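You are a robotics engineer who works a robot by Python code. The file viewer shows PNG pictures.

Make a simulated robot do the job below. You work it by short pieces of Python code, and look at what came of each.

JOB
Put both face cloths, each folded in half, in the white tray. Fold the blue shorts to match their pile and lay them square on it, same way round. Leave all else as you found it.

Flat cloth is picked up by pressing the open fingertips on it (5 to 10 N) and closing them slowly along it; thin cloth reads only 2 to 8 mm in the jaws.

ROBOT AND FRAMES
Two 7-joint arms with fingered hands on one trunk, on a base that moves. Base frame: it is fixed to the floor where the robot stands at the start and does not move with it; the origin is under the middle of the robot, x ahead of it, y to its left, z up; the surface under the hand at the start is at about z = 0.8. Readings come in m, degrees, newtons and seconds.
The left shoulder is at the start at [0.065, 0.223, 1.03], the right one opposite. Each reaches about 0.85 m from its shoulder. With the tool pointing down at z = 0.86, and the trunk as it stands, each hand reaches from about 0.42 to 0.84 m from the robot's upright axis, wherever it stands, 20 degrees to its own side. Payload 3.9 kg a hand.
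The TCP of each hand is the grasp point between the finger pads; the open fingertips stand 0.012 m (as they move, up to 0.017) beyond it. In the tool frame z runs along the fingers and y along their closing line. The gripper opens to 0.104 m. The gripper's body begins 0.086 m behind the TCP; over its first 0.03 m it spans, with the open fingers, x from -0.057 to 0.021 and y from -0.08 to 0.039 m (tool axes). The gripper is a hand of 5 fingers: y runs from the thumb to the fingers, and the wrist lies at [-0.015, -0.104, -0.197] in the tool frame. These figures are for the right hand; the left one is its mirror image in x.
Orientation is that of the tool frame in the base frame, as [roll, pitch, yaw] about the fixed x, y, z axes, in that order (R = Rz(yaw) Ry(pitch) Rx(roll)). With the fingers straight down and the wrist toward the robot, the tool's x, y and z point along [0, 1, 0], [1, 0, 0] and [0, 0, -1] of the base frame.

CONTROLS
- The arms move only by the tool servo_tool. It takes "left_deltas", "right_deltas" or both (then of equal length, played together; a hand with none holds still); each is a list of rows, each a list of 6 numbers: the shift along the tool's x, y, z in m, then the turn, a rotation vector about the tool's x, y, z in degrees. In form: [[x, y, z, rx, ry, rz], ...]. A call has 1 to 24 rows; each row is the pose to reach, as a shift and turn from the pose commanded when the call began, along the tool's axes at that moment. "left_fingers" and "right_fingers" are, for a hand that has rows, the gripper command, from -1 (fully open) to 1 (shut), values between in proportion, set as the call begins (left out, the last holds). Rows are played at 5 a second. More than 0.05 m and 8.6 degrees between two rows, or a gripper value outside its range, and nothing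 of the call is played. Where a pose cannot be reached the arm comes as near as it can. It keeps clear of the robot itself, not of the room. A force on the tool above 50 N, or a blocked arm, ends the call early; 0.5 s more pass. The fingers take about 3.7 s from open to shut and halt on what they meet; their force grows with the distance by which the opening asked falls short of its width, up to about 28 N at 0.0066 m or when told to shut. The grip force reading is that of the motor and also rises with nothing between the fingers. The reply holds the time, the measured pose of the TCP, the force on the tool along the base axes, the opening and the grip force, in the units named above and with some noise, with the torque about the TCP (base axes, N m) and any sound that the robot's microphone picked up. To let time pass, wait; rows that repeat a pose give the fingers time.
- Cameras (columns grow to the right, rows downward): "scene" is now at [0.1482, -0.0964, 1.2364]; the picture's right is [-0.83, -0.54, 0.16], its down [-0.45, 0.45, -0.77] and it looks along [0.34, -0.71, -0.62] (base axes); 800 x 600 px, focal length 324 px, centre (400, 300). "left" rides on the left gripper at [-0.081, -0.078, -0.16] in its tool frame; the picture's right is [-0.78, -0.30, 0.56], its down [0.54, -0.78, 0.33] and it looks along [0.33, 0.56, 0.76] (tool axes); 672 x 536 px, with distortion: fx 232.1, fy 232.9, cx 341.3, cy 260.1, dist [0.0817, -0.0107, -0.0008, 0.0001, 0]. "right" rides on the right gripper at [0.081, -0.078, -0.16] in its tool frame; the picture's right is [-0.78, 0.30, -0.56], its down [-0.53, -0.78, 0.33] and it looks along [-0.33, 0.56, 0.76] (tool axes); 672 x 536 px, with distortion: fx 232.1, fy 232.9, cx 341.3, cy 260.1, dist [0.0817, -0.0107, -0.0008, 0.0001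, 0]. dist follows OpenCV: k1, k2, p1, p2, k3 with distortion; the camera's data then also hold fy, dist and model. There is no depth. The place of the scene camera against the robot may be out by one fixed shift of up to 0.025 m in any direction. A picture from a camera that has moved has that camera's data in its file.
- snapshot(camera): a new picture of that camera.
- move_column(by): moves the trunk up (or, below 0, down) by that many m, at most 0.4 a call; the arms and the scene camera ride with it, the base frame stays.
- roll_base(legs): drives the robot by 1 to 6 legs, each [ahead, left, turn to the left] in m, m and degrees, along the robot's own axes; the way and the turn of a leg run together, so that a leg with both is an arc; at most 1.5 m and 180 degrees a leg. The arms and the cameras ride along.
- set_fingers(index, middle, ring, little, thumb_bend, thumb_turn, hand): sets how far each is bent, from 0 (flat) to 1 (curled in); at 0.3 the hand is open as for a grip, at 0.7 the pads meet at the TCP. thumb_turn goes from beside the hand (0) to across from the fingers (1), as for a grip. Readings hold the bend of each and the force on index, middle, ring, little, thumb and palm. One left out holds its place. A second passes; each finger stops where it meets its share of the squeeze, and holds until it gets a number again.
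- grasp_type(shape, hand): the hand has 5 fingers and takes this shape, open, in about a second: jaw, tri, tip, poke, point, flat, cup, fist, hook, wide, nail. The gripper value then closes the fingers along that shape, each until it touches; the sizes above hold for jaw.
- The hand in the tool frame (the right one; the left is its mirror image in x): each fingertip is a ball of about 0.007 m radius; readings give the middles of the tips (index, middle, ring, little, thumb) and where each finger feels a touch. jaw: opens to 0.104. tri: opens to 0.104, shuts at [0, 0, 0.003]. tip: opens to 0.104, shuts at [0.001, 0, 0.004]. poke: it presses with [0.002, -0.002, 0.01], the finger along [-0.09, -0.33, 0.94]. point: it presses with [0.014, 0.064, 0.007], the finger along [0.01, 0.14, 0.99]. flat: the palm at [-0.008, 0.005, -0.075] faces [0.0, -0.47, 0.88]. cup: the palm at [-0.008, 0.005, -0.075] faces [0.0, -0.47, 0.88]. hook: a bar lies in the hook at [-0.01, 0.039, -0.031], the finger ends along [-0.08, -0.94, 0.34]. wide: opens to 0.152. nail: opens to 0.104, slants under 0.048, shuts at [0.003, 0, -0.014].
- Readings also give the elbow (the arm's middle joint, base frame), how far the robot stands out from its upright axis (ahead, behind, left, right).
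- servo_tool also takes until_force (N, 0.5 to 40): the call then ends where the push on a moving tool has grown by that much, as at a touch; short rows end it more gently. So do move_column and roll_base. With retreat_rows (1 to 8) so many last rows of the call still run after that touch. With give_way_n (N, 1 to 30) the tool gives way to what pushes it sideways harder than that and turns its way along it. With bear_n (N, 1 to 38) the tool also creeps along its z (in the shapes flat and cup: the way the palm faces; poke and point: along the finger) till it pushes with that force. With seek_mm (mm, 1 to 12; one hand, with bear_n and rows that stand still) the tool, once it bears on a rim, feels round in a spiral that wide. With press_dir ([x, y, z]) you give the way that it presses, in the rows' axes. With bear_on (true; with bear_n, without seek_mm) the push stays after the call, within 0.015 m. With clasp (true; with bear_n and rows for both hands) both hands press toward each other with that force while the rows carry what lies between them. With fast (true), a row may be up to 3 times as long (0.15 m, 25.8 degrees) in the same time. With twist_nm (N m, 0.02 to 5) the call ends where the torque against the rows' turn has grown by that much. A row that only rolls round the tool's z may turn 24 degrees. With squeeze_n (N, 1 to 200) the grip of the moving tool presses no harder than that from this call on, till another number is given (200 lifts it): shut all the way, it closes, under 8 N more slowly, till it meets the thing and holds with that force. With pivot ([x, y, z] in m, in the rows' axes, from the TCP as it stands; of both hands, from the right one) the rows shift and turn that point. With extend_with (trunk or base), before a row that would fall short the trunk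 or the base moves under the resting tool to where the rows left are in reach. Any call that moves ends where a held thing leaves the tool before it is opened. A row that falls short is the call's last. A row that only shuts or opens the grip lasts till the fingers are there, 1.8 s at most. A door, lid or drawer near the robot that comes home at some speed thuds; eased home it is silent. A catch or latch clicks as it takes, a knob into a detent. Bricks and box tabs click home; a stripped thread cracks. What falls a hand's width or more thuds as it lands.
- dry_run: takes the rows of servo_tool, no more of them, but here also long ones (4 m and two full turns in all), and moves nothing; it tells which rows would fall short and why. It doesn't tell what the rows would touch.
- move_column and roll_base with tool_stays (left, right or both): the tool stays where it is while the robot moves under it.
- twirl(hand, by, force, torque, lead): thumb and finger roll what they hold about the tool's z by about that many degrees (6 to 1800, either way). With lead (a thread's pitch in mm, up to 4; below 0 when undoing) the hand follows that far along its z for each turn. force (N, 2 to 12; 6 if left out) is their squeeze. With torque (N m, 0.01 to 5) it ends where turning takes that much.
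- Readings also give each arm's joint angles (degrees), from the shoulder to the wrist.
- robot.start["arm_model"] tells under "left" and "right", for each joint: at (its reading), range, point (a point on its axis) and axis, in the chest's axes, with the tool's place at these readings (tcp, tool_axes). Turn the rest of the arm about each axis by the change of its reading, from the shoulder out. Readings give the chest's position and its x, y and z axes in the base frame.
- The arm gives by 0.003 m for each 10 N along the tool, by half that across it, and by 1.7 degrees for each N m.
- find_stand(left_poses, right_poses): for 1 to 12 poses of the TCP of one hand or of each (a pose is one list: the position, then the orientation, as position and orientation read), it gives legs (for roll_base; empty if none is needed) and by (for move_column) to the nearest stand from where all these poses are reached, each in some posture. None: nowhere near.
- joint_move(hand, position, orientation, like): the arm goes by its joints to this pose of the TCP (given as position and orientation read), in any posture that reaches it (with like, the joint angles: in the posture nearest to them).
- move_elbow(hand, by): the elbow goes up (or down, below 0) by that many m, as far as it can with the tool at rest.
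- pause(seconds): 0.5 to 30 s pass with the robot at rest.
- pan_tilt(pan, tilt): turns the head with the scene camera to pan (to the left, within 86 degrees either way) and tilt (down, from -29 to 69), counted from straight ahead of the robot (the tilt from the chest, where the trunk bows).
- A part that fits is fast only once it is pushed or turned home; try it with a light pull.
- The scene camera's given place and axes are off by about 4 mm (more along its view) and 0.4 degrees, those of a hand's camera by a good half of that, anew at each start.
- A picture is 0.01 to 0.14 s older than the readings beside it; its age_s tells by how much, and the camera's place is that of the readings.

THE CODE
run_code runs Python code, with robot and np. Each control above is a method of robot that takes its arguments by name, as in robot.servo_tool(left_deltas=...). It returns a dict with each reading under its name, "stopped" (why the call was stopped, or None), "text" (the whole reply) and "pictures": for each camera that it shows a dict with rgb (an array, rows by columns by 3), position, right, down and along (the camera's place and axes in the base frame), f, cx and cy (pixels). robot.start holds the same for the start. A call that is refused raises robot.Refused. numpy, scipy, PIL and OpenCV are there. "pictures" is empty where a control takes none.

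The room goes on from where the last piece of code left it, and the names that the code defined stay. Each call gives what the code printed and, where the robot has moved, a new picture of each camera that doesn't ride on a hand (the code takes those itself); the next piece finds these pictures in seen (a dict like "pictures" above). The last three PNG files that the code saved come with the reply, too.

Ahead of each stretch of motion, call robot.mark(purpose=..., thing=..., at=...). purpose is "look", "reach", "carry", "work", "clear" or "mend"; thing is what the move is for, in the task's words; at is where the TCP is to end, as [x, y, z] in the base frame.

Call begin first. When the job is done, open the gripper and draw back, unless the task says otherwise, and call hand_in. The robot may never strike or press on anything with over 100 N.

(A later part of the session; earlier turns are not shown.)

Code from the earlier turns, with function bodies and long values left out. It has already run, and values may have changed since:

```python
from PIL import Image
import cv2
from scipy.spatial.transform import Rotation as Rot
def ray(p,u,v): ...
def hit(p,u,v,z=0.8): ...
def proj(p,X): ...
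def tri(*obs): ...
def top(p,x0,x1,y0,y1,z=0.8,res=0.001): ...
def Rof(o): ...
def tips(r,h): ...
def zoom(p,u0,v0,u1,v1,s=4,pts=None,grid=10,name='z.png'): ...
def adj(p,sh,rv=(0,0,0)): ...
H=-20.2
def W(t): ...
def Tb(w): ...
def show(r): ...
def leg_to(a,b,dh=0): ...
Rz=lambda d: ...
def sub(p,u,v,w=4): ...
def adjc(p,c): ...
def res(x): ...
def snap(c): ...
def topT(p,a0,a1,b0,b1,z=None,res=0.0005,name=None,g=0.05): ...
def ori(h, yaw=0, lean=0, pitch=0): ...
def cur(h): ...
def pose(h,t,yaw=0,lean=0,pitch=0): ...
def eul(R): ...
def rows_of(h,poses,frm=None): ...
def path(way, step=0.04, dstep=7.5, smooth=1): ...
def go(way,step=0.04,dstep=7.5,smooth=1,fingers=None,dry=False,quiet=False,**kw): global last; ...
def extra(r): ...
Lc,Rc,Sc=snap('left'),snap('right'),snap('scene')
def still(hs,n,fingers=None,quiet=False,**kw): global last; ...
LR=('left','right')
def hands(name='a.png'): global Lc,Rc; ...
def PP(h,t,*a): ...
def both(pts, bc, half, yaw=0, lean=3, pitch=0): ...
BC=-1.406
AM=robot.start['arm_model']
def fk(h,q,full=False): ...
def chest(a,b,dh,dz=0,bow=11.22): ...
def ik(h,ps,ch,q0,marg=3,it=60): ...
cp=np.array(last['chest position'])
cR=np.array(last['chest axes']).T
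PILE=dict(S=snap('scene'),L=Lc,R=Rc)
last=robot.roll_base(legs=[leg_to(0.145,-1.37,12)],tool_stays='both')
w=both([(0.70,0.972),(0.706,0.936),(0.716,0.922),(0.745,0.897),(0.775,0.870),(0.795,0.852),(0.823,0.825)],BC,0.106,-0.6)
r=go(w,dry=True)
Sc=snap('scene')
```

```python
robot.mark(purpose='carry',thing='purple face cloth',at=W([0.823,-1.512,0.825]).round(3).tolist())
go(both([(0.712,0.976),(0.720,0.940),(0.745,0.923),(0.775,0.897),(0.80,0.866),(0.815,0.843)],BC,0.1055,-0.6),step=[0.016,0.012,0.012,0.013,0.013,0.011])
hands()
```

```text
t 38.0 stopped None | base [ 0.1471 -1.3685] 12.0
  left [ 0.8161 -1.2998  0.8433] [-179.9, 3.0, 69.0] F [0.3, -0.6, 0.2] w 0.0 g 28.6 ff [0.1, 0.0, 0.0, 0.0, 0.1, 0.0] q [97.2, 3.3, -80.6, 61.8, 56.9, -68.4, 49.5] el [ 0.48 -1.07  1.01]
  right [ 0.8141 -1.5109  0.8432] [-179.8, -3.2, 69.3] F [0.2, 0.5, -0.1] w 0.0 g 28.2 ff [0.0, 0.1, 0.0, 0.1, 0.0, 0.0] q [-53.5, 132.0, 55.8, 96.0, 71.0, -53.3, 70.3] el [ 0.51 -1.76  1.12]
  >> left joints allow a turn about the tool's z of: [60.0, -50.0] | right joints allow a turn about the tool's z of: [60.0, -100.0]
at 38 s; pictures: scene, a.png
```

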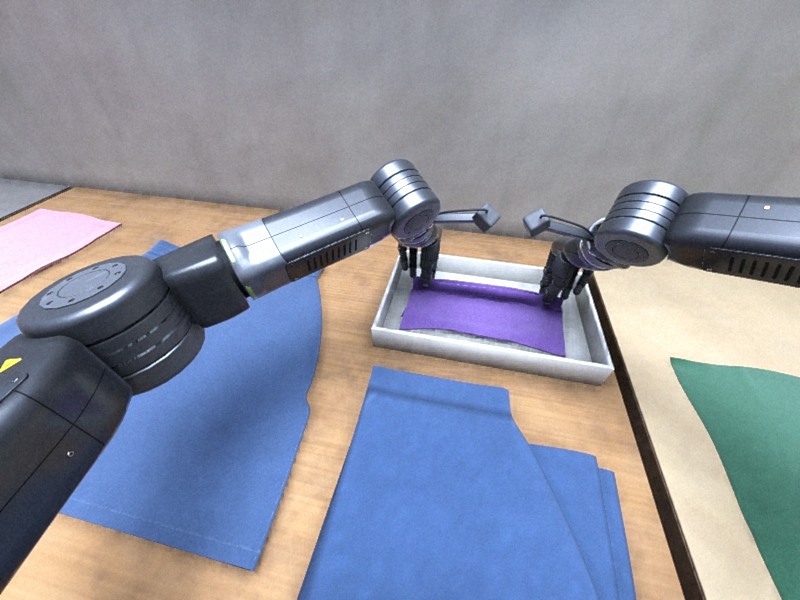

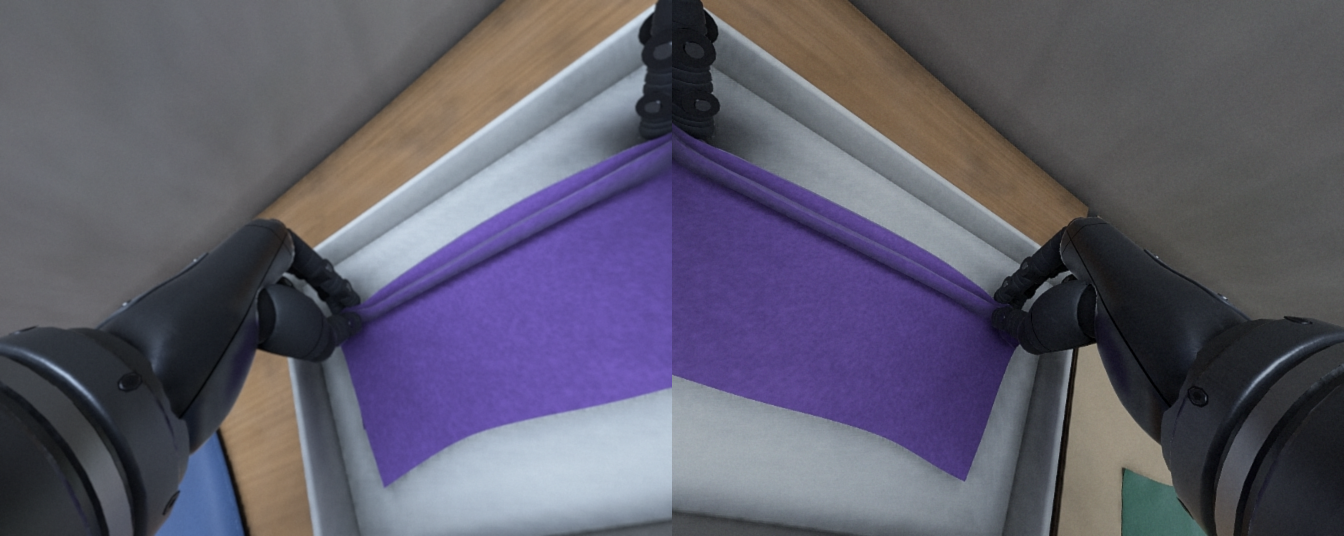

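```python
go(both([(0.823,0.825)],BC,0.1055,-0.6),step=0.005,until_force=4)
robot.mark(purpose='clear',thing='purple face cloth',at=W([0.826,-1.512,0.89]).round(3).tolist())
still(LR,2,fingers={'left':0.5,'right':0.5})
hands()
```

```text
t 39.6 stopped stopped in row 4 (left hand): the force on the tool changed by as much as was asked; the commanded pose now lies on the row's line, as far along as the tool got | base [ 0.1471 -1.3685] 12.0
  left [ 0.8227 -1.3004  0.8276] [-179.9, 3.1, 69.1] F [0.3, -0.6, 1.5] w 0.0 g 28.2 ff [0.0, 0.0, 0.0, 0.0, 0.0, 0.0] q [96.9, 2.3, -82.4, 59.3, 57.5, -66.0, 49.3] el [ 0.49 -1.08  1.01]
  right [ 0.8204 -1.5105  0.828 ] [179.8, -3.0, 69.3] F [0.6, 1.3, 1.1] w 0.0 g 28.1 ff [0.0, 0.1, 0.1, 0.0, 0.0, 0.1] q [-55.0, 132.8, 55.2, 94.9, 69.1, -51.7, 71.6] el [ 0.52 -1.75  1.11]
  >> left joints allow a turn about the tool's z of: [60.0, -50.0] | right joints allow a turn about the tool's z of: [50.0, -100.0] | stopped in row 4 (left hand): the force on the tool changed by as much as was asked; the commanded pose now lies on the row's line, as far along as the tool got
t 41.1 stopped None | base [ 0.1471 -1.3685] 12.0
  left [ 0.8228 -1.3     0.8274] [-179.9, 3.0, 69.2] F [0.8, 0.6, 0.8] w 0.0266 g 0.1 ff [0.0, 0.1, 0.0, 0.1, 0.0, 0.1] q [96.9, 2.3, -82.5, 59.3, 57.5, -66.0, 49.3] el [ 0.49 -1.08  1.01]
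  right [ 0.8205 -1.5109  0.828 ] [179.7, -3.0, 69.3] F [0.2, 0.1, 0.4] w 0.0215 g 5.0 ff [0.1, 0.0, 0.0, 0.1, 0.0, 0.0] q [-55.0, 132.8, 55.1, 94.9, 69.1, -51.7, 71.6] el [ 0.52 -1.75  1.11]
  >> left_mean force: [0.55, 0.04, 0.87] | right_mean force: [0.32, 0.44, 0.49] | left joints allow a turn about the tool's z of: [60.0, -50.0] | right joints allow a turn about the tool's z of: [50.0, -100.0]
at 41 s; pictures: scene, a.png
```

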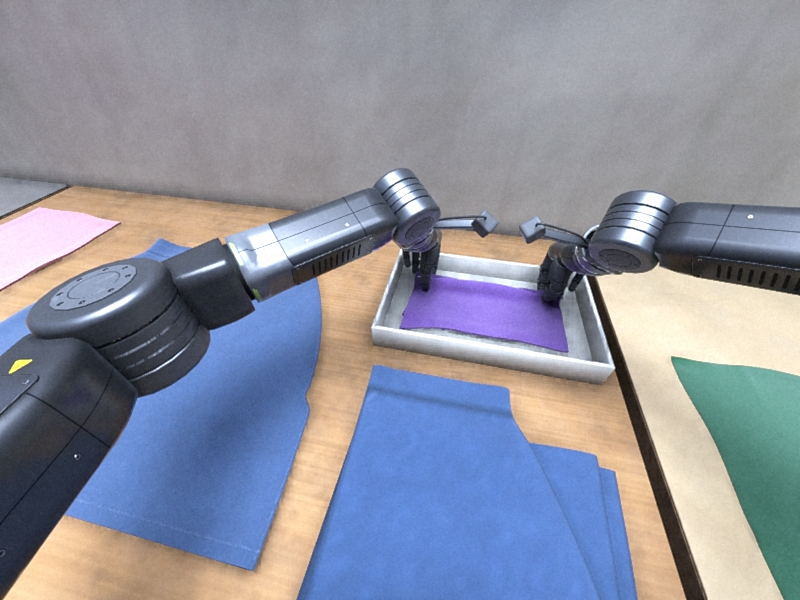

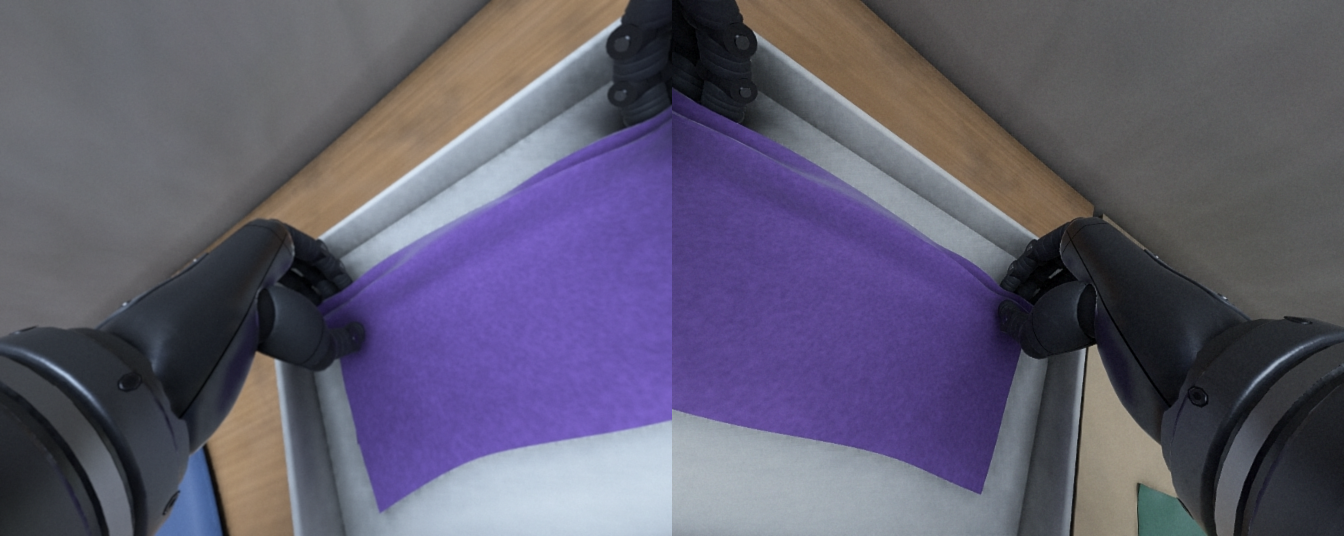

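```python
robot.mark(purpose='clear',thing='purple face cloth',at=W([0.78,-1.52,0.93]).round(3).tolist())
go(both([(0.830,0.840),(0.838,0.856),(0.835,0.885)],BC,0.1055,-0.6),step=[0.007,0.009,0.015],smooth=0)
hands(); Sc=snap('scene')
Image.fromarray(np.hstack([topT(p,0.65,0.90,-1.60,-1.22,z=0.812,res=0.0006) for p in (Sc,Lc,Rc)])).save('b.png')
```

```text
t 42.6 stopped stopped in row 6 (right hand): the held thing left the tool; the commanded pose is now the measured one | base [ 0.1471 -1.3685] 12.0
  left [ 0.8382 -1.3008  0.8595] [179.8, 2.9, 69.1] F [0.3, 0.0, -0.1] w 0.0266 g 0.0 ff [0.1, 0.0, 0.0, 0.0, 0.0, 0.0] q [99.7, -0.6, -80.2, 52.9, 59.6, -66.9, 44.6] el [ 0.49 -1.09  1.02]
  right [ 0.8364 -1.5113  0.8595] [-179.7, -2.9, 69.2] F [0.0, 0.0, 0.5] w 0.0252 g 0.0 ff [0.1, 0.0, 0.0, 0.0, 0.0, 0.0] q [-52.8, 134.5, 56.4, 90.0, 75.9, -53.2, 65.0] el [ 0.52 -1.74  1.12]
  >> left joints allow a turn about the tool's z of: [50.0, -40.0] | right joints allow a turn about the tool's z of: [50.0, -90.0] | stopped in row 6 (right hand): the held thing left the tool; the commanded pose is now the measured one
at 43 s; pictures: scene, a.png, b.png
```

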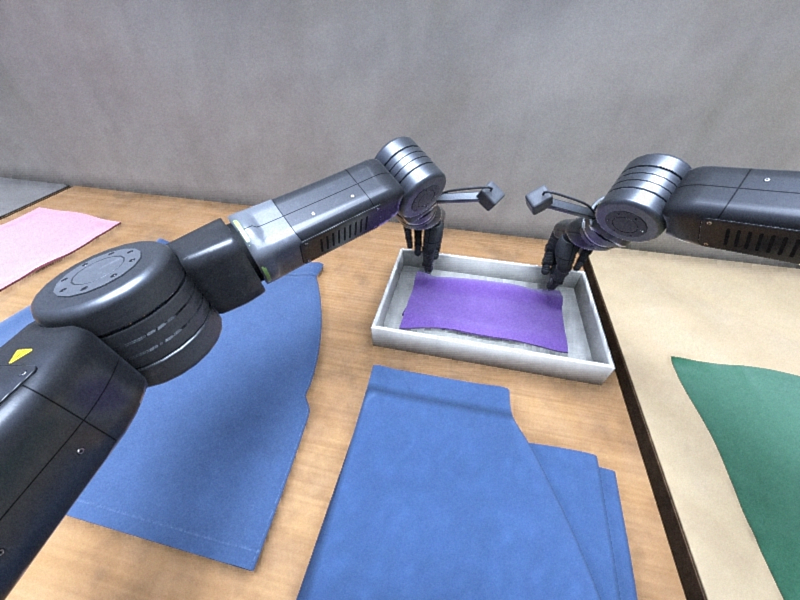

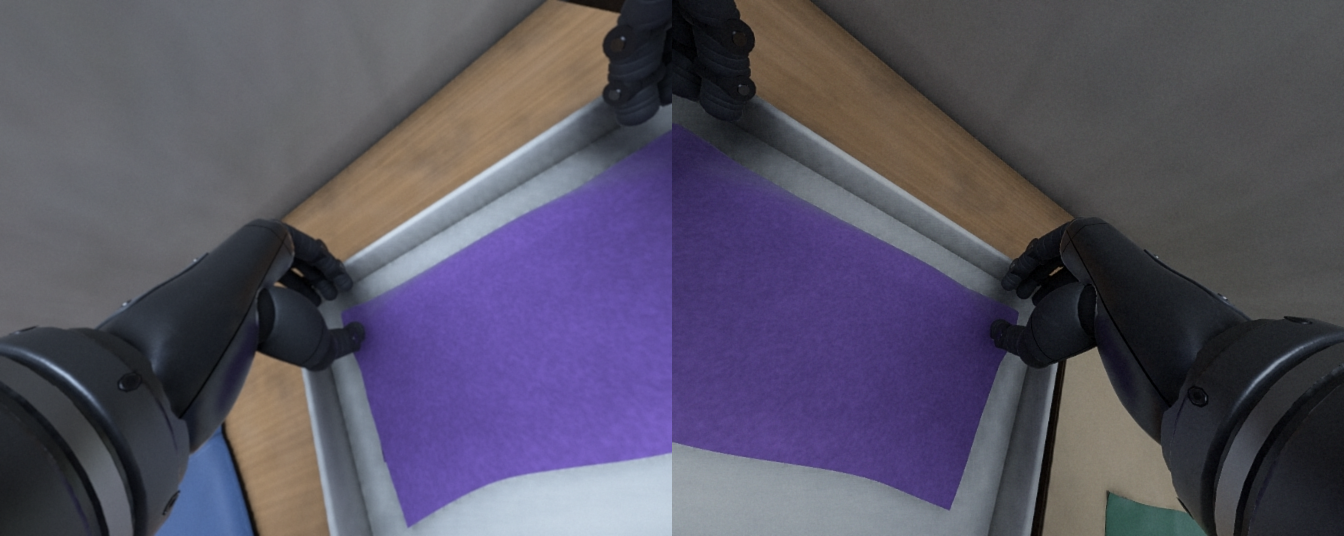

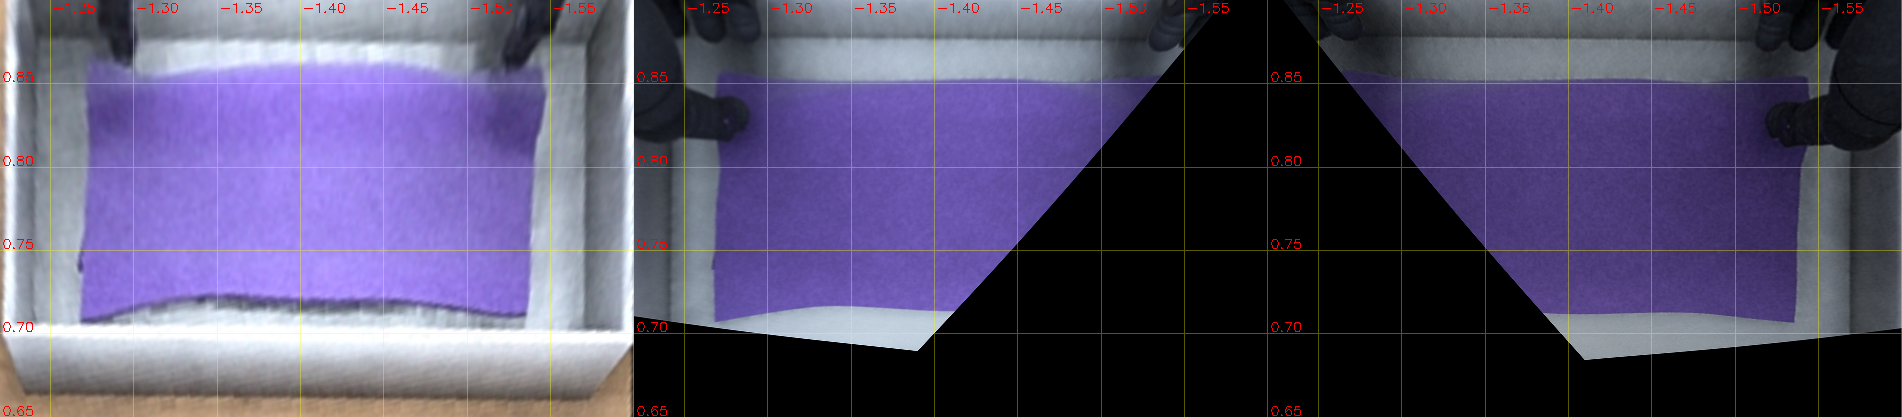

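```python
def enh(im,g=0.6):
    f=(im/255.)**g; f=(f-np.percentile(f,1))/(np.percentile(f,99)-np.percentile(f,1)); return (np.clip(f,0,1)*255).astype(np.uint8)
zoom(enh(Lc['rgb']),310,280,500,536,5,name='a.png'); zoom(enh(Rc['rgb']),190,280,380,536,5,name='b.png'); zoom(Sc,380,255,600,370,8,name='c.png')
```

```text
at 43 s; pictures: a.png, b.png, c.png
```

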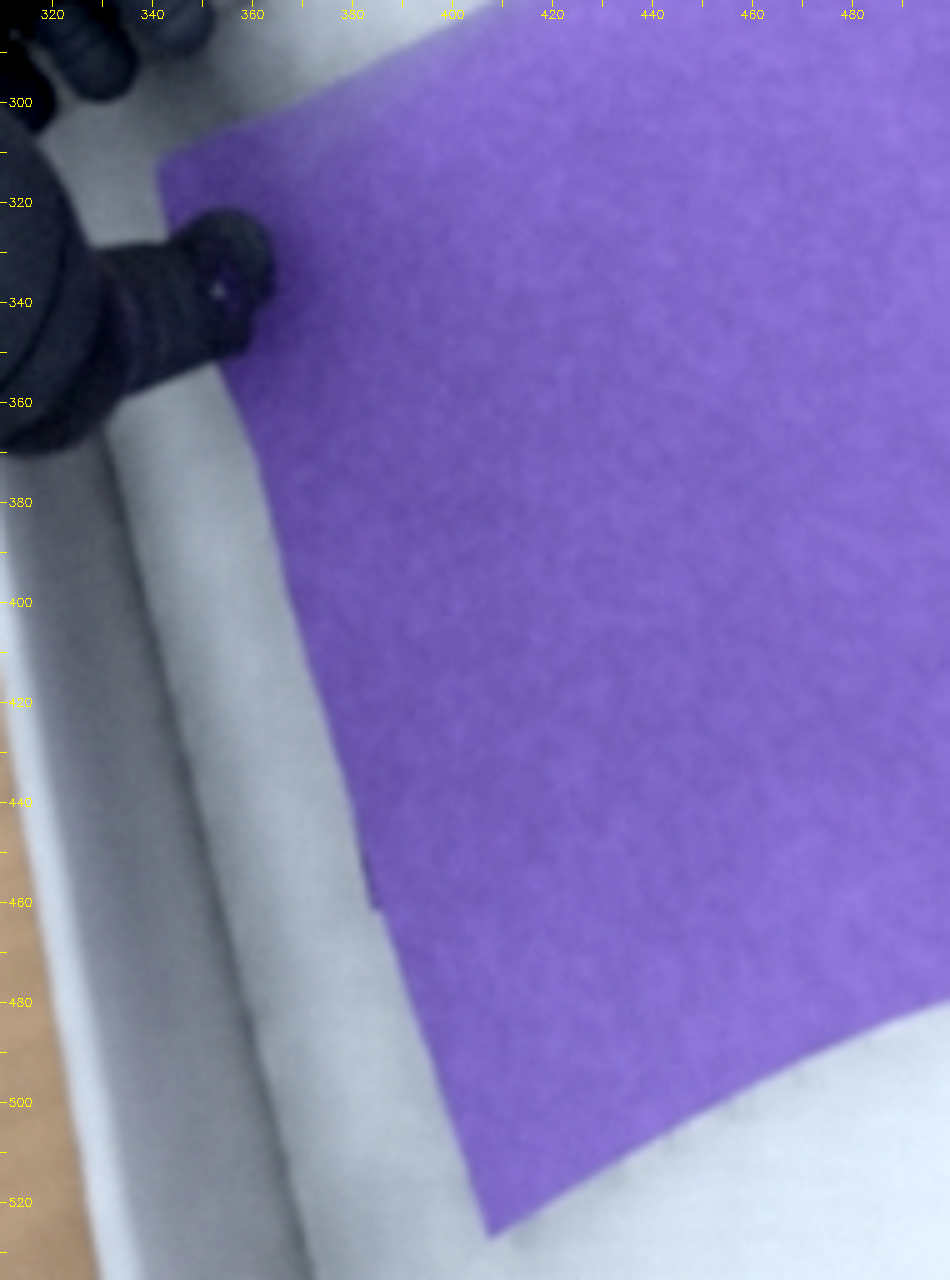

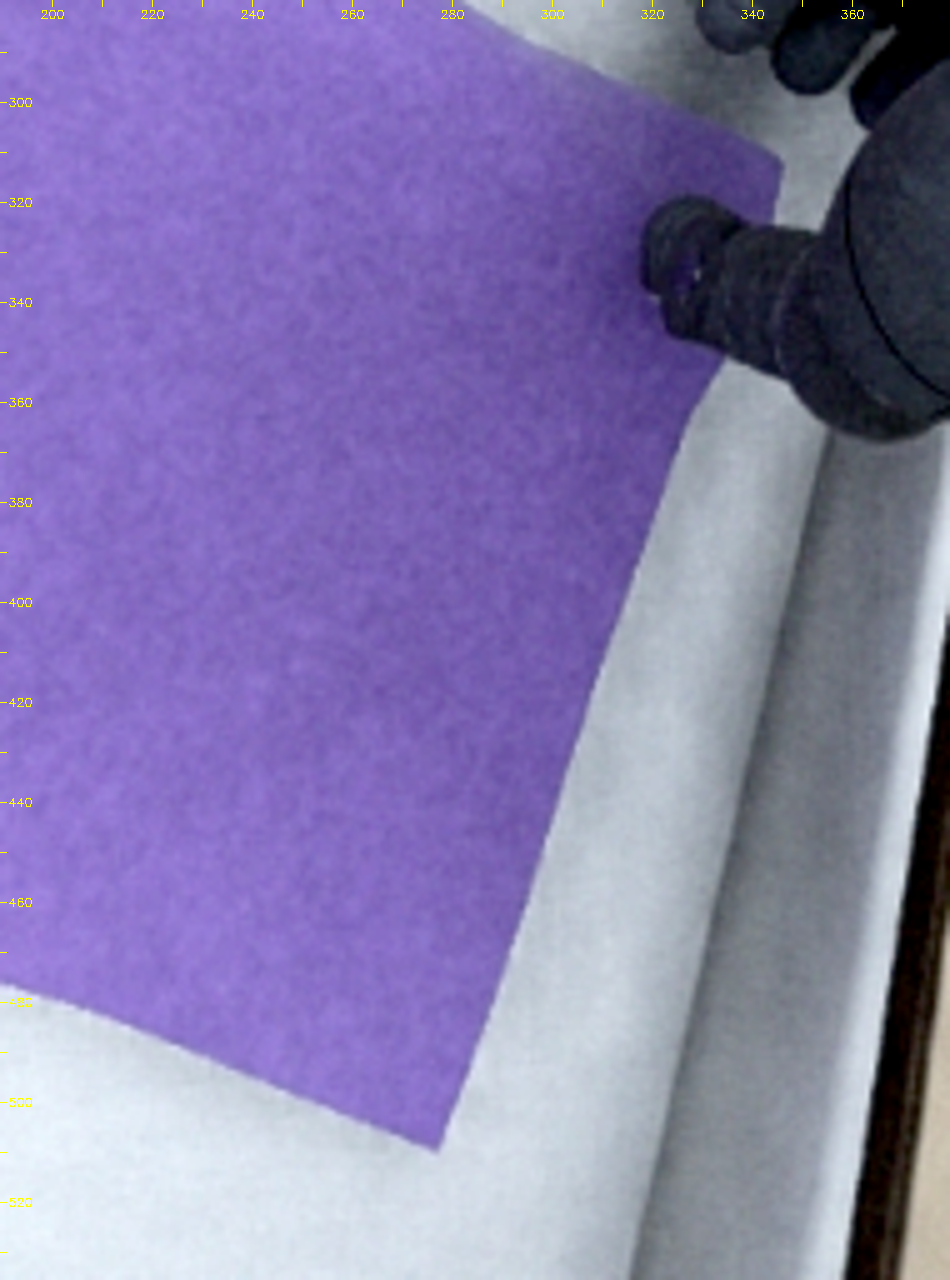

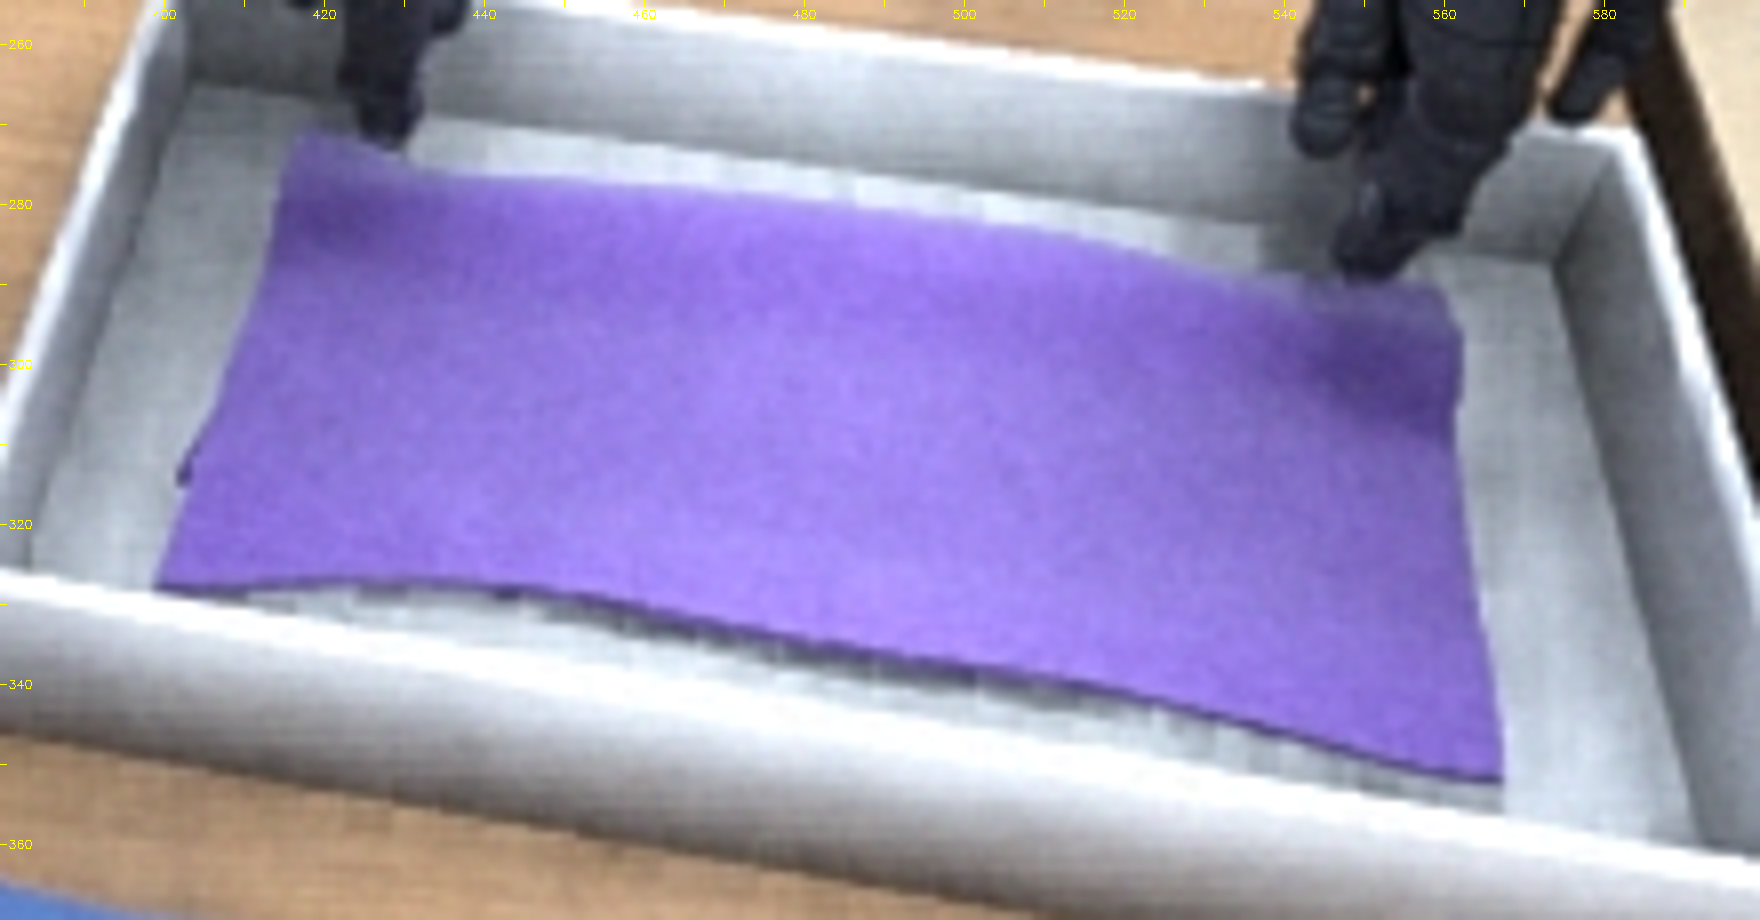

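```python
robot.mark(purpose='mend',thing='purple face cloth',at=W([0.789,-1.511,0.827]).round(3).tolist())
w=both([(0.79,0.862),(0.7705,0.848),(0.7705,0.831)],-1.404,0.1055,-0.6,3,5)
r=go(w,dry=True)
if 'every row' in r['text']:
    go(w,step=[0.008,0.006,0.005],fingers={'left':-0.73,'right':-0.73})
    for h in LR: print(Tb(tips(last,h)).round(4))
    still(LR,3,bear_n=2.5)
    for h in LR: print(Tb(tips(last,h)).round(4))
    hands()
    Image.fromarray(np.hstack([topT(p,0.65,0.90,-1.60,-1.22,z=0.814,res=0.0006) for p in (snap('scene'),Lc,Rc)])).save('b.png')
```

```text
3 rows: every row is in reach
left fingertips at the last pose, as now bent (base frame): [[0.292, -1.498, 0.829], [0.298, -1.482, 0.828], [0.305, -1.466, 0.831], [0.311, -1.452, 0.842], [0.256, -1.478, 0.826]]
right fingertips at the last pose, as now bent (base frame): [[0.222, -1.684, 0.829], [0.216, -1.699, 0.828], [0.21, -1.714, 0.831], [0.206, -1.731, 0.843], [0.182, -1.675, 0.826]]
t 46.0 stopped None | base [ 0.1471 -1.3685] 12.0
  left [ 0.7712 -1.2983  0.8307] [175.2, 2.8, 69.0] F [0.5, 0.1, 0.2] w 0.0914 g 0.0 ff [0.1, 0.1, 0.1, 0.0, 0.0, 0.0] q [95.9, 11.4, -83.9, 82.2, 48.7, -70.3, 63.5] el [ 0.47 -1.03  1.  ]
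  right [ 0.7692 -1.509   0.831 ] [175.2, -3.2, 69.6] F [0.0, 0.0, 0.2] w 0.0899 g 0.0 ff [0.0, 0.1, 0.0, 0.0, 0.0, 0.0] q [-50.7, 127.2, 52.2, 111.2, 56.2, -55.7, 85.6] el [ 0.5  -1.78  1.12]
  >> left joints allow a turn about the tool's z of: [100.0, -80.0] | right joints allow a turn about the tool's z of: [80.0, -30.0]
[[ 0.8231 -1.305   0.8318]
 [ 0.8239 -1.2879  0.8308]
 [ 0.8233 -1.2704  0.8326]
 [ 0.822  -1.255   0.8481]
 [ 0.7185 -1.2978  0.8237]]
[[ 0.8222 -1.5033  0.8327]
 [ 0.8209 -1.5205  0.8316]
 [ 0.8207 -1.537   0.8333]
 [ 0.817  -1.5535  0.848 ]
 [ 0.7161 -1.5086  0.8237]]
t 46.9 stopped None | base [ 0.1471 -1.3685] 12.0
  left [ 0.7714 -1.2988  0.8279] [175.2, 2.8, 69.0] F [0.6, -0.3, 0.1] w 0.0914 g 0.0 ff [0.0, 0.1, 0.1, 0.1, 0.0, 0.0] q [95.6, 11.3, -84.0, 82.1, 48.4, -70.2, 63.6] el [ 0.47 -1.03  1.  ]
  right [ 0.7699 -1.5087  0.8278] [175.2, -3.2, 69.6] F [0.4, 0.3, -0.2] w 0.0899 g 0.1 ff [0.1, 0.0, 0.0, 0.0, 0.0, 0.2] q [-51.1, 127.4, 52.1, 110.9, 55.8, -55.4, 85.9] el [ 0.5  -1.78  1.11]
  >> left_mean force: [0.42, -0.01, 0.09] | right_mean force: [0.23, 0.07, 0.14] | left joints allow a turn about the tool's z of: [100.0, -80.0] | right joints allow a turn about the tool's z of: [70.0, -30.0]
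[[ 0.8234 -1.3056  0.829 ]
 [ 0.8241 -1.2884  0.828 ]
 [ 0.8235 -1.271   0.8298]
 [ 0.8222 -1.2555  0.8453]
 [ 0.7187 -1.2983  0.8209]]
[[ 0.8229 -1.5029  0.8295]
 [ 0.8216 -1.5201  0.8284]
 [ 0.8215 -1.5366  0.8301]
 [ 0.8177 -1.5531  0.8448]
 [ 0.7168 -1.5083  0.8205]]
at 47 s; pictures: scene, a.png, b.png
```

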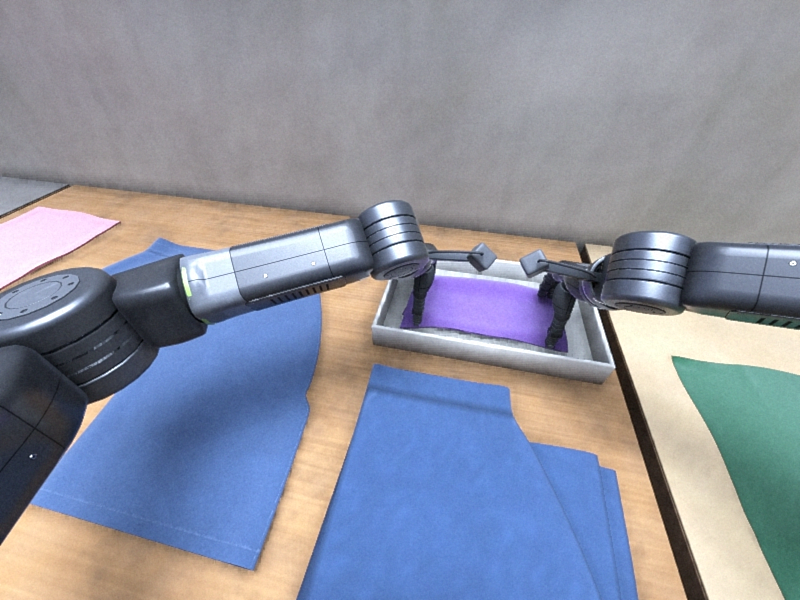

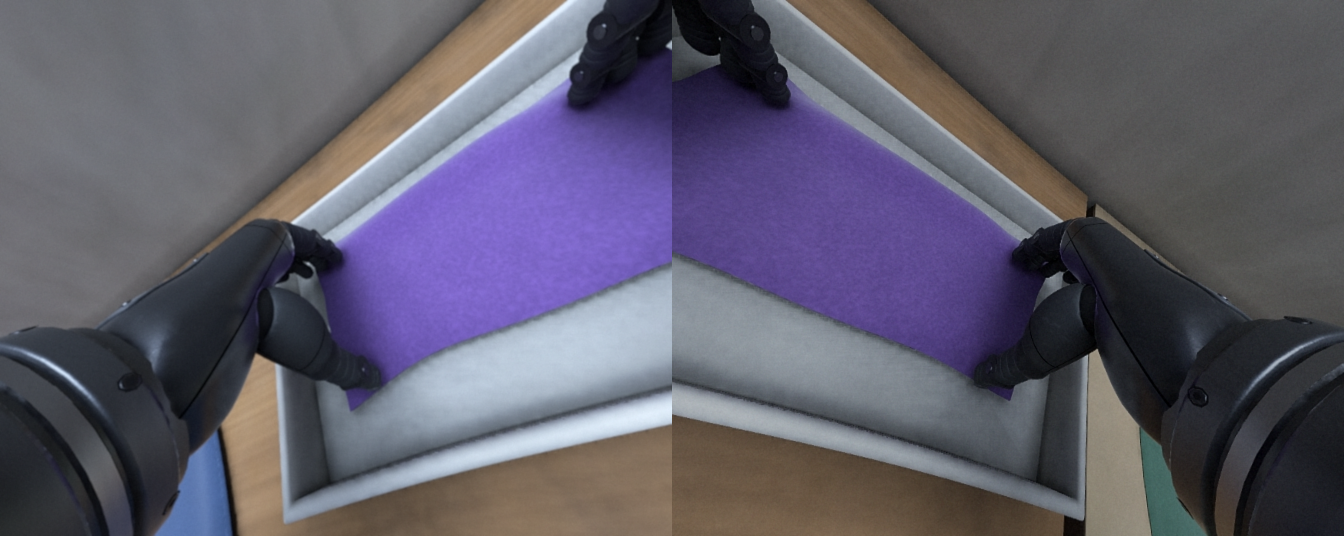

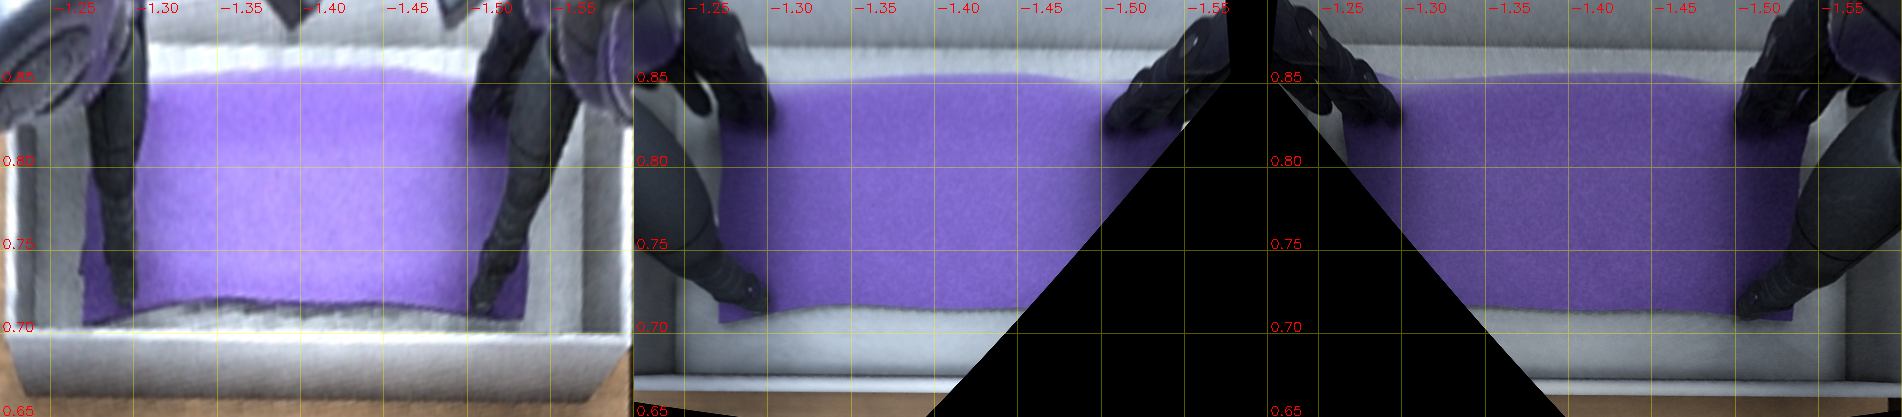

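```python
still(LR,3,bear_n=3)
for h in LR: print(Tb(tips(last,h)).round(4))
def slide(hs,d,n,**kw):
    global last
    a={}
    for h in hs:
        p,R=cur(h); dd=d[h] if isinstance(d,dict) else d
        a[h+'_deltas']=rows_of(h,[(p+W(dd)*(i+1)/n,R) for i in range(n)])
    last=robot.servo_tool(**a,**kw); show(last); extra(last)
if min(last[h+'_ft_force'][2] for h in LR)>1.2:
    slide(LR,[0.019,0,0],6,bear_n=3)
hands()
Image.fromarray(np.hstack([topT(p,0.65,0.90,-1.60,-1.22,z=0.814,res=0.0006) for p in (snap('scene'),Lc,Rc)])).save('b.png')
```

```text
t 47.9 stopped None | base [ 0.1471 -1.3685] 12.0
  left [ 0.7722 -1.2984  0.8248] [175.2, 2.8, 69.0] F [0.1, 0.3, 0.7] w 0.0914 g 0.1 ff [0.0, 0.1, 0.0, 0.0, 0.0, 0.1] q [95.3, 11.3, -84.1, 81.8, 48.2, -69.8, 63.5] el [ 0.47 -1.03  1.  ]
  right [ 0.77   -1.5092  0.8242] [175.2, -3.2, 69.5] F [0.6, 0.0, 0.8] w 0.0899 g 0.0 ff [0.0, 0.1, 0.0, 0.1, 0.0, 0.0] q [-51.5, 127.3, 52.0, 110.9, 55.2, -55.1, 86.3] el [ 0.5  -1.78  1.11]
  >> left_mean force: [0.26, 0.01, 0.33] | right_mean force: [0.45, 0.22, 0.13] | left joints allow a turn about the tool's z of: [100.0, -80.0] | right joints allow a turn about the tool's z of: [70.0, -30.0]
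[[ 0.8242 -1.3052  0.8259]
 [ 0.8249 -1.288   0.8249]
 [ 0.8243 -1.2706  0.8267]
 [ 0.823  -1.2551  0.8422]
 [ 0.7195 -1.2979  0.8178]]
[[ 0.823  -1.5036  0.8259]
 [ 0.8217 -1.5208  0.8248]
 [ 0.8215 -1.5373  0.8265]
 [ 0.8177 -1.5538  0.8412]
 [ 0.7169 -1.5088  0.8169]]
at 48 s; pictures: scene, a.png, b.png
```

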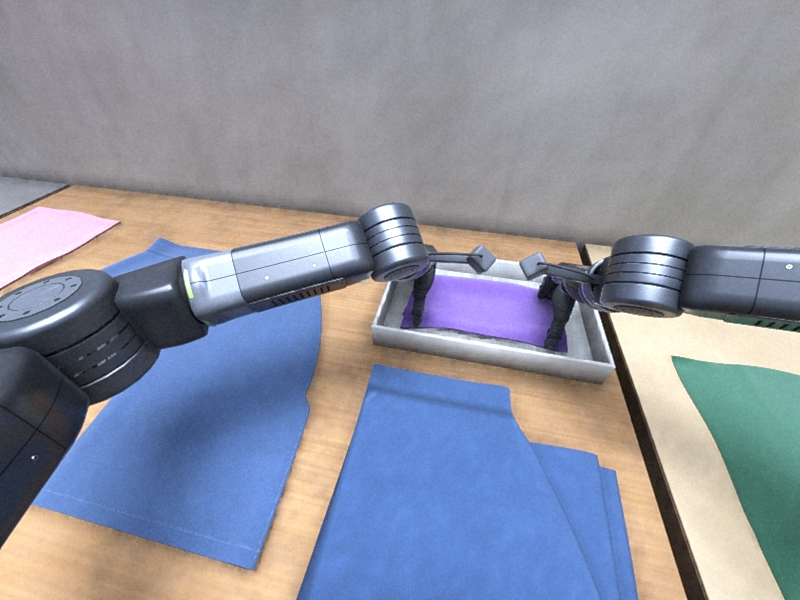

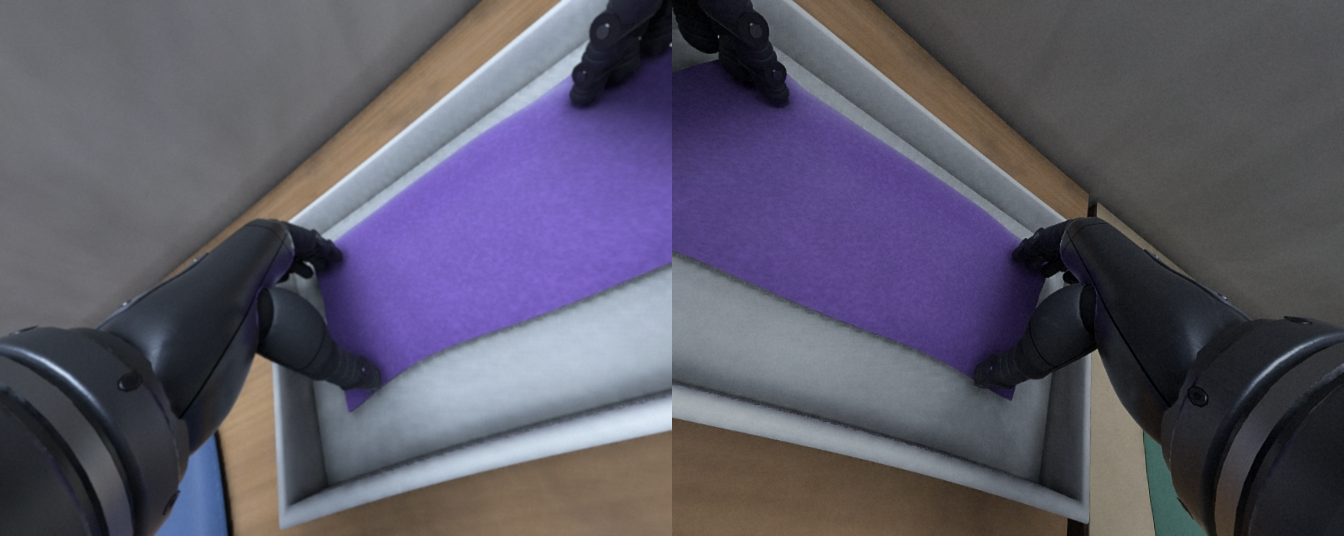

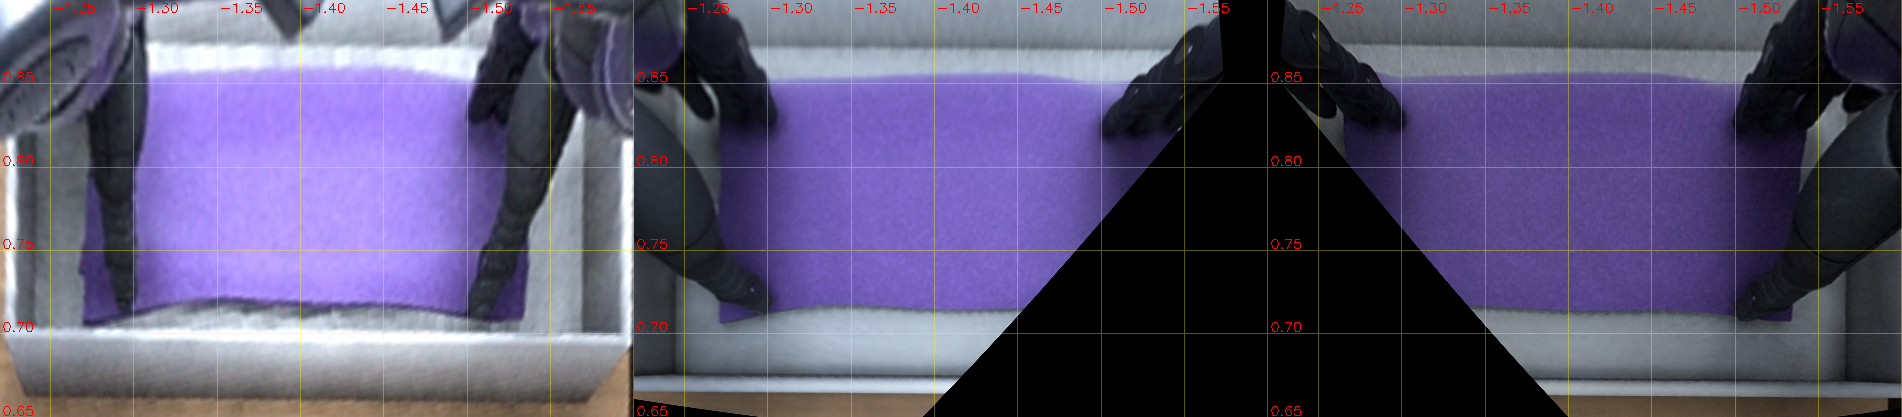

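```python
slide(LR,[0.018,0,-0.0003],6)
hands()
Image.fromarray(np.hstack([topT(p,0.65,0.90,-1.60,-1.22,z=0.814,res=0.0006) for p in (snap('scene'),Lc,Rc)])).save('b.png')
```

```text
t 49.5 stopped None | base [ 0.1471 -1.3685] 12.0
  left [ 0.7896 -1.2989  0.8241] [175.3, 2.9, 69.0] F [-0.7, -0.1, 0.8] w 0.0914 g 0.1 ff [0.1, 0.1, 0.0, 0.0, 0.0, 0.1] q [95.2, 9.3, -83.6, 76.5, 48.9, -68.0, 60.6] el [ 0.48 -1.04  1.  ]
  right [ 0.7881 -1.509   0.8244] [175.3, -3.2, 69.6] F [-0.5, 0.6, 2.3] w 0.0888 g 9.6 ff [0.0, 0.0, 0.0, 0.0, 0.0, 0.1] q [-52.2, 129.2, 52.0, 106.6, 57.1, -53.0, 84.1] el [ 0.51 -1.77  1.11]
  >> left joints allow a turn about the tool's z of: [90.0, -80.0] | right joints allow a turn about the tool's z of: [70.0, -30.0]
at 50 s; pictures: scene, a.png, b.png
```

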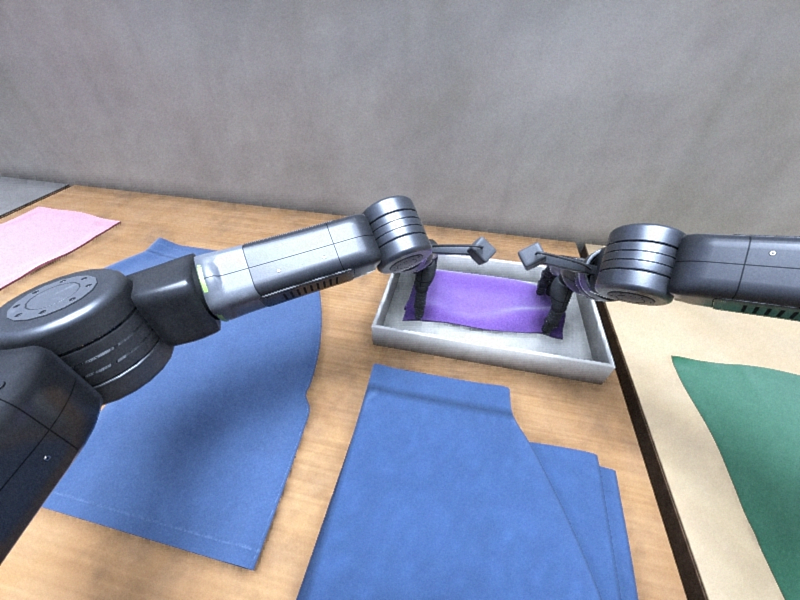

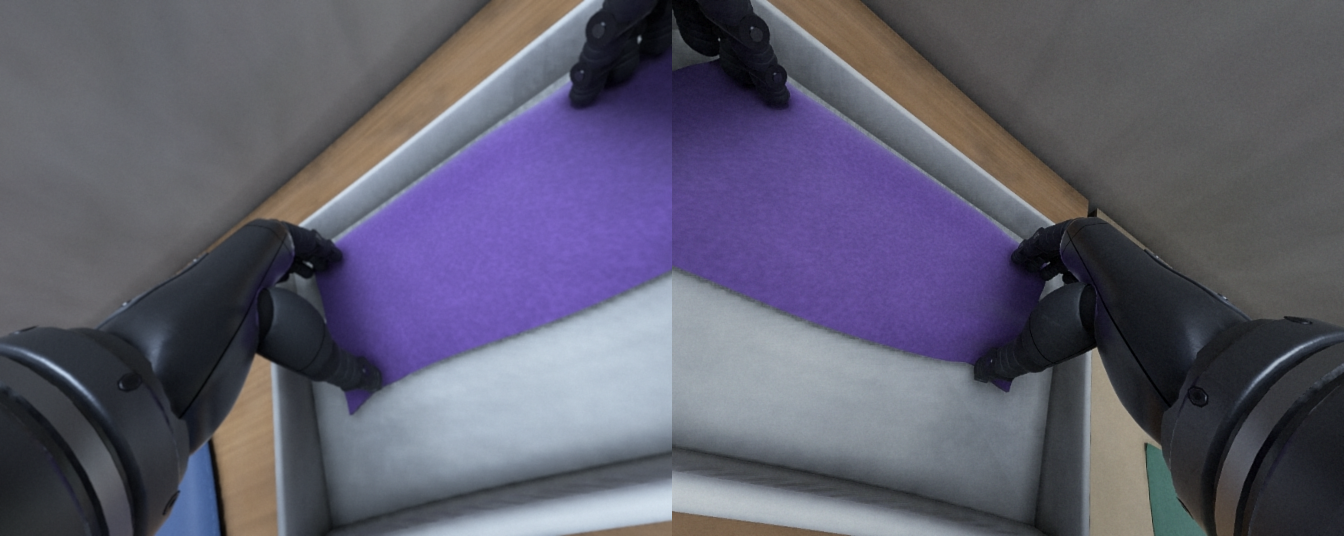

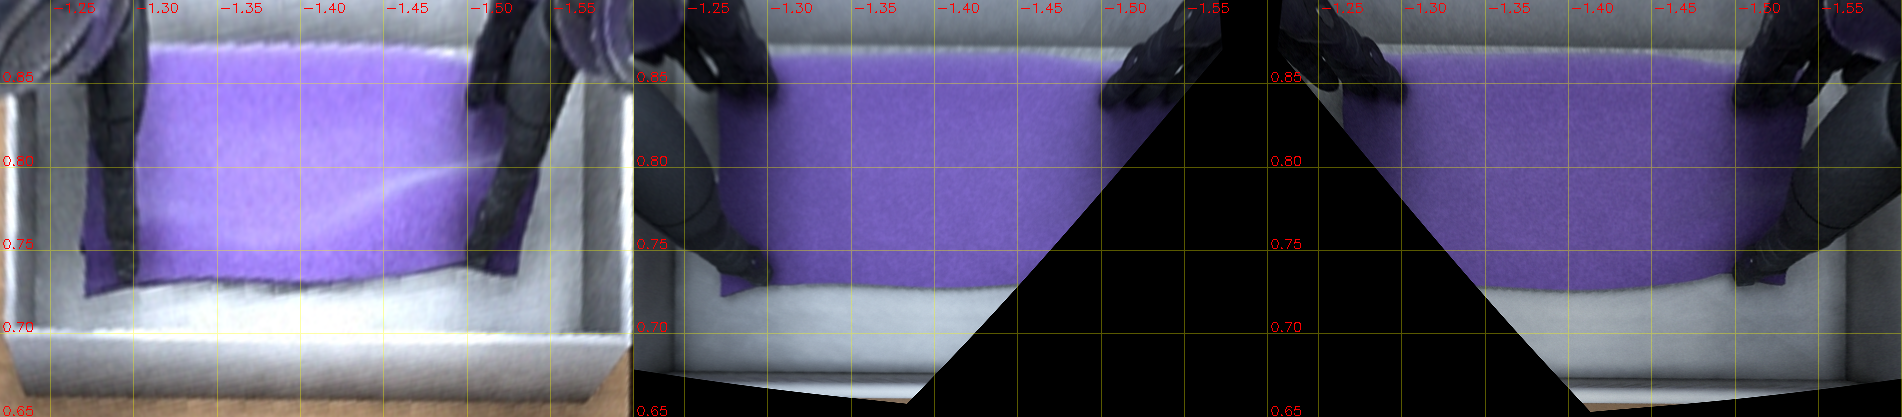

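```python
robot.mark(purpose='mend',thing='purple face cloth',at=W([0.742,-1.511,0.85]).round(3).tolist())
go(both([(0.789,0.842),(0.775,0.855),(0.745,0.855)],-1.404,0.1055,-0.6,3,0),step=[0.009,0.007,0.005])
print(last['stopped'])
hands()
Image.fromarray(np.hstack([topT(p,0.65,0.90,-1.60,-1.22,z=0.813,res=0.0006) for p in (snap('scene'),Lc,Rc)])).save('b.png')
zoom(snap('scene'),380,255,600,370,8,name='c.png')
```

```text
t 52.8 stopped None | base [ 0.1471 -1.3685] 12.0
  left [ 0.7469 -1.2978  0.8543] [179.5, 3.1, 69.2] F [0.5, 0.0, -0.1] w 0.0907 g 0.0 ff [0.0, 0.0, 0.0, 0.0, 0.0, 0.1] q [97.8, 12.3, -81.5, 84.8, 54.7, -75.9, 62.3] el [ 0.47 -1.02  1.01]
  right [ 0.7437 -1.5095  0.8539] [179.7, -2.6, 69.2] F [0.3, -0.2, 0.2] w 0.0899 g 0.0 ff [0.0, 0.0, 0.0, 0.1, 0.0, 0.0] q [-45.3, 126.9, 51.5, 113.2, 65.9, -58.9, 81.1] el [ 0.49 -1.78  1.13]
  >> left joints allow a turn about the tool's z of: [100.0, -90.0] | right joints allow a turn about the tool's z of: [80.0, -150.0]
None
at 53 s; pictures: scene, a.png, b.png, c.png
```

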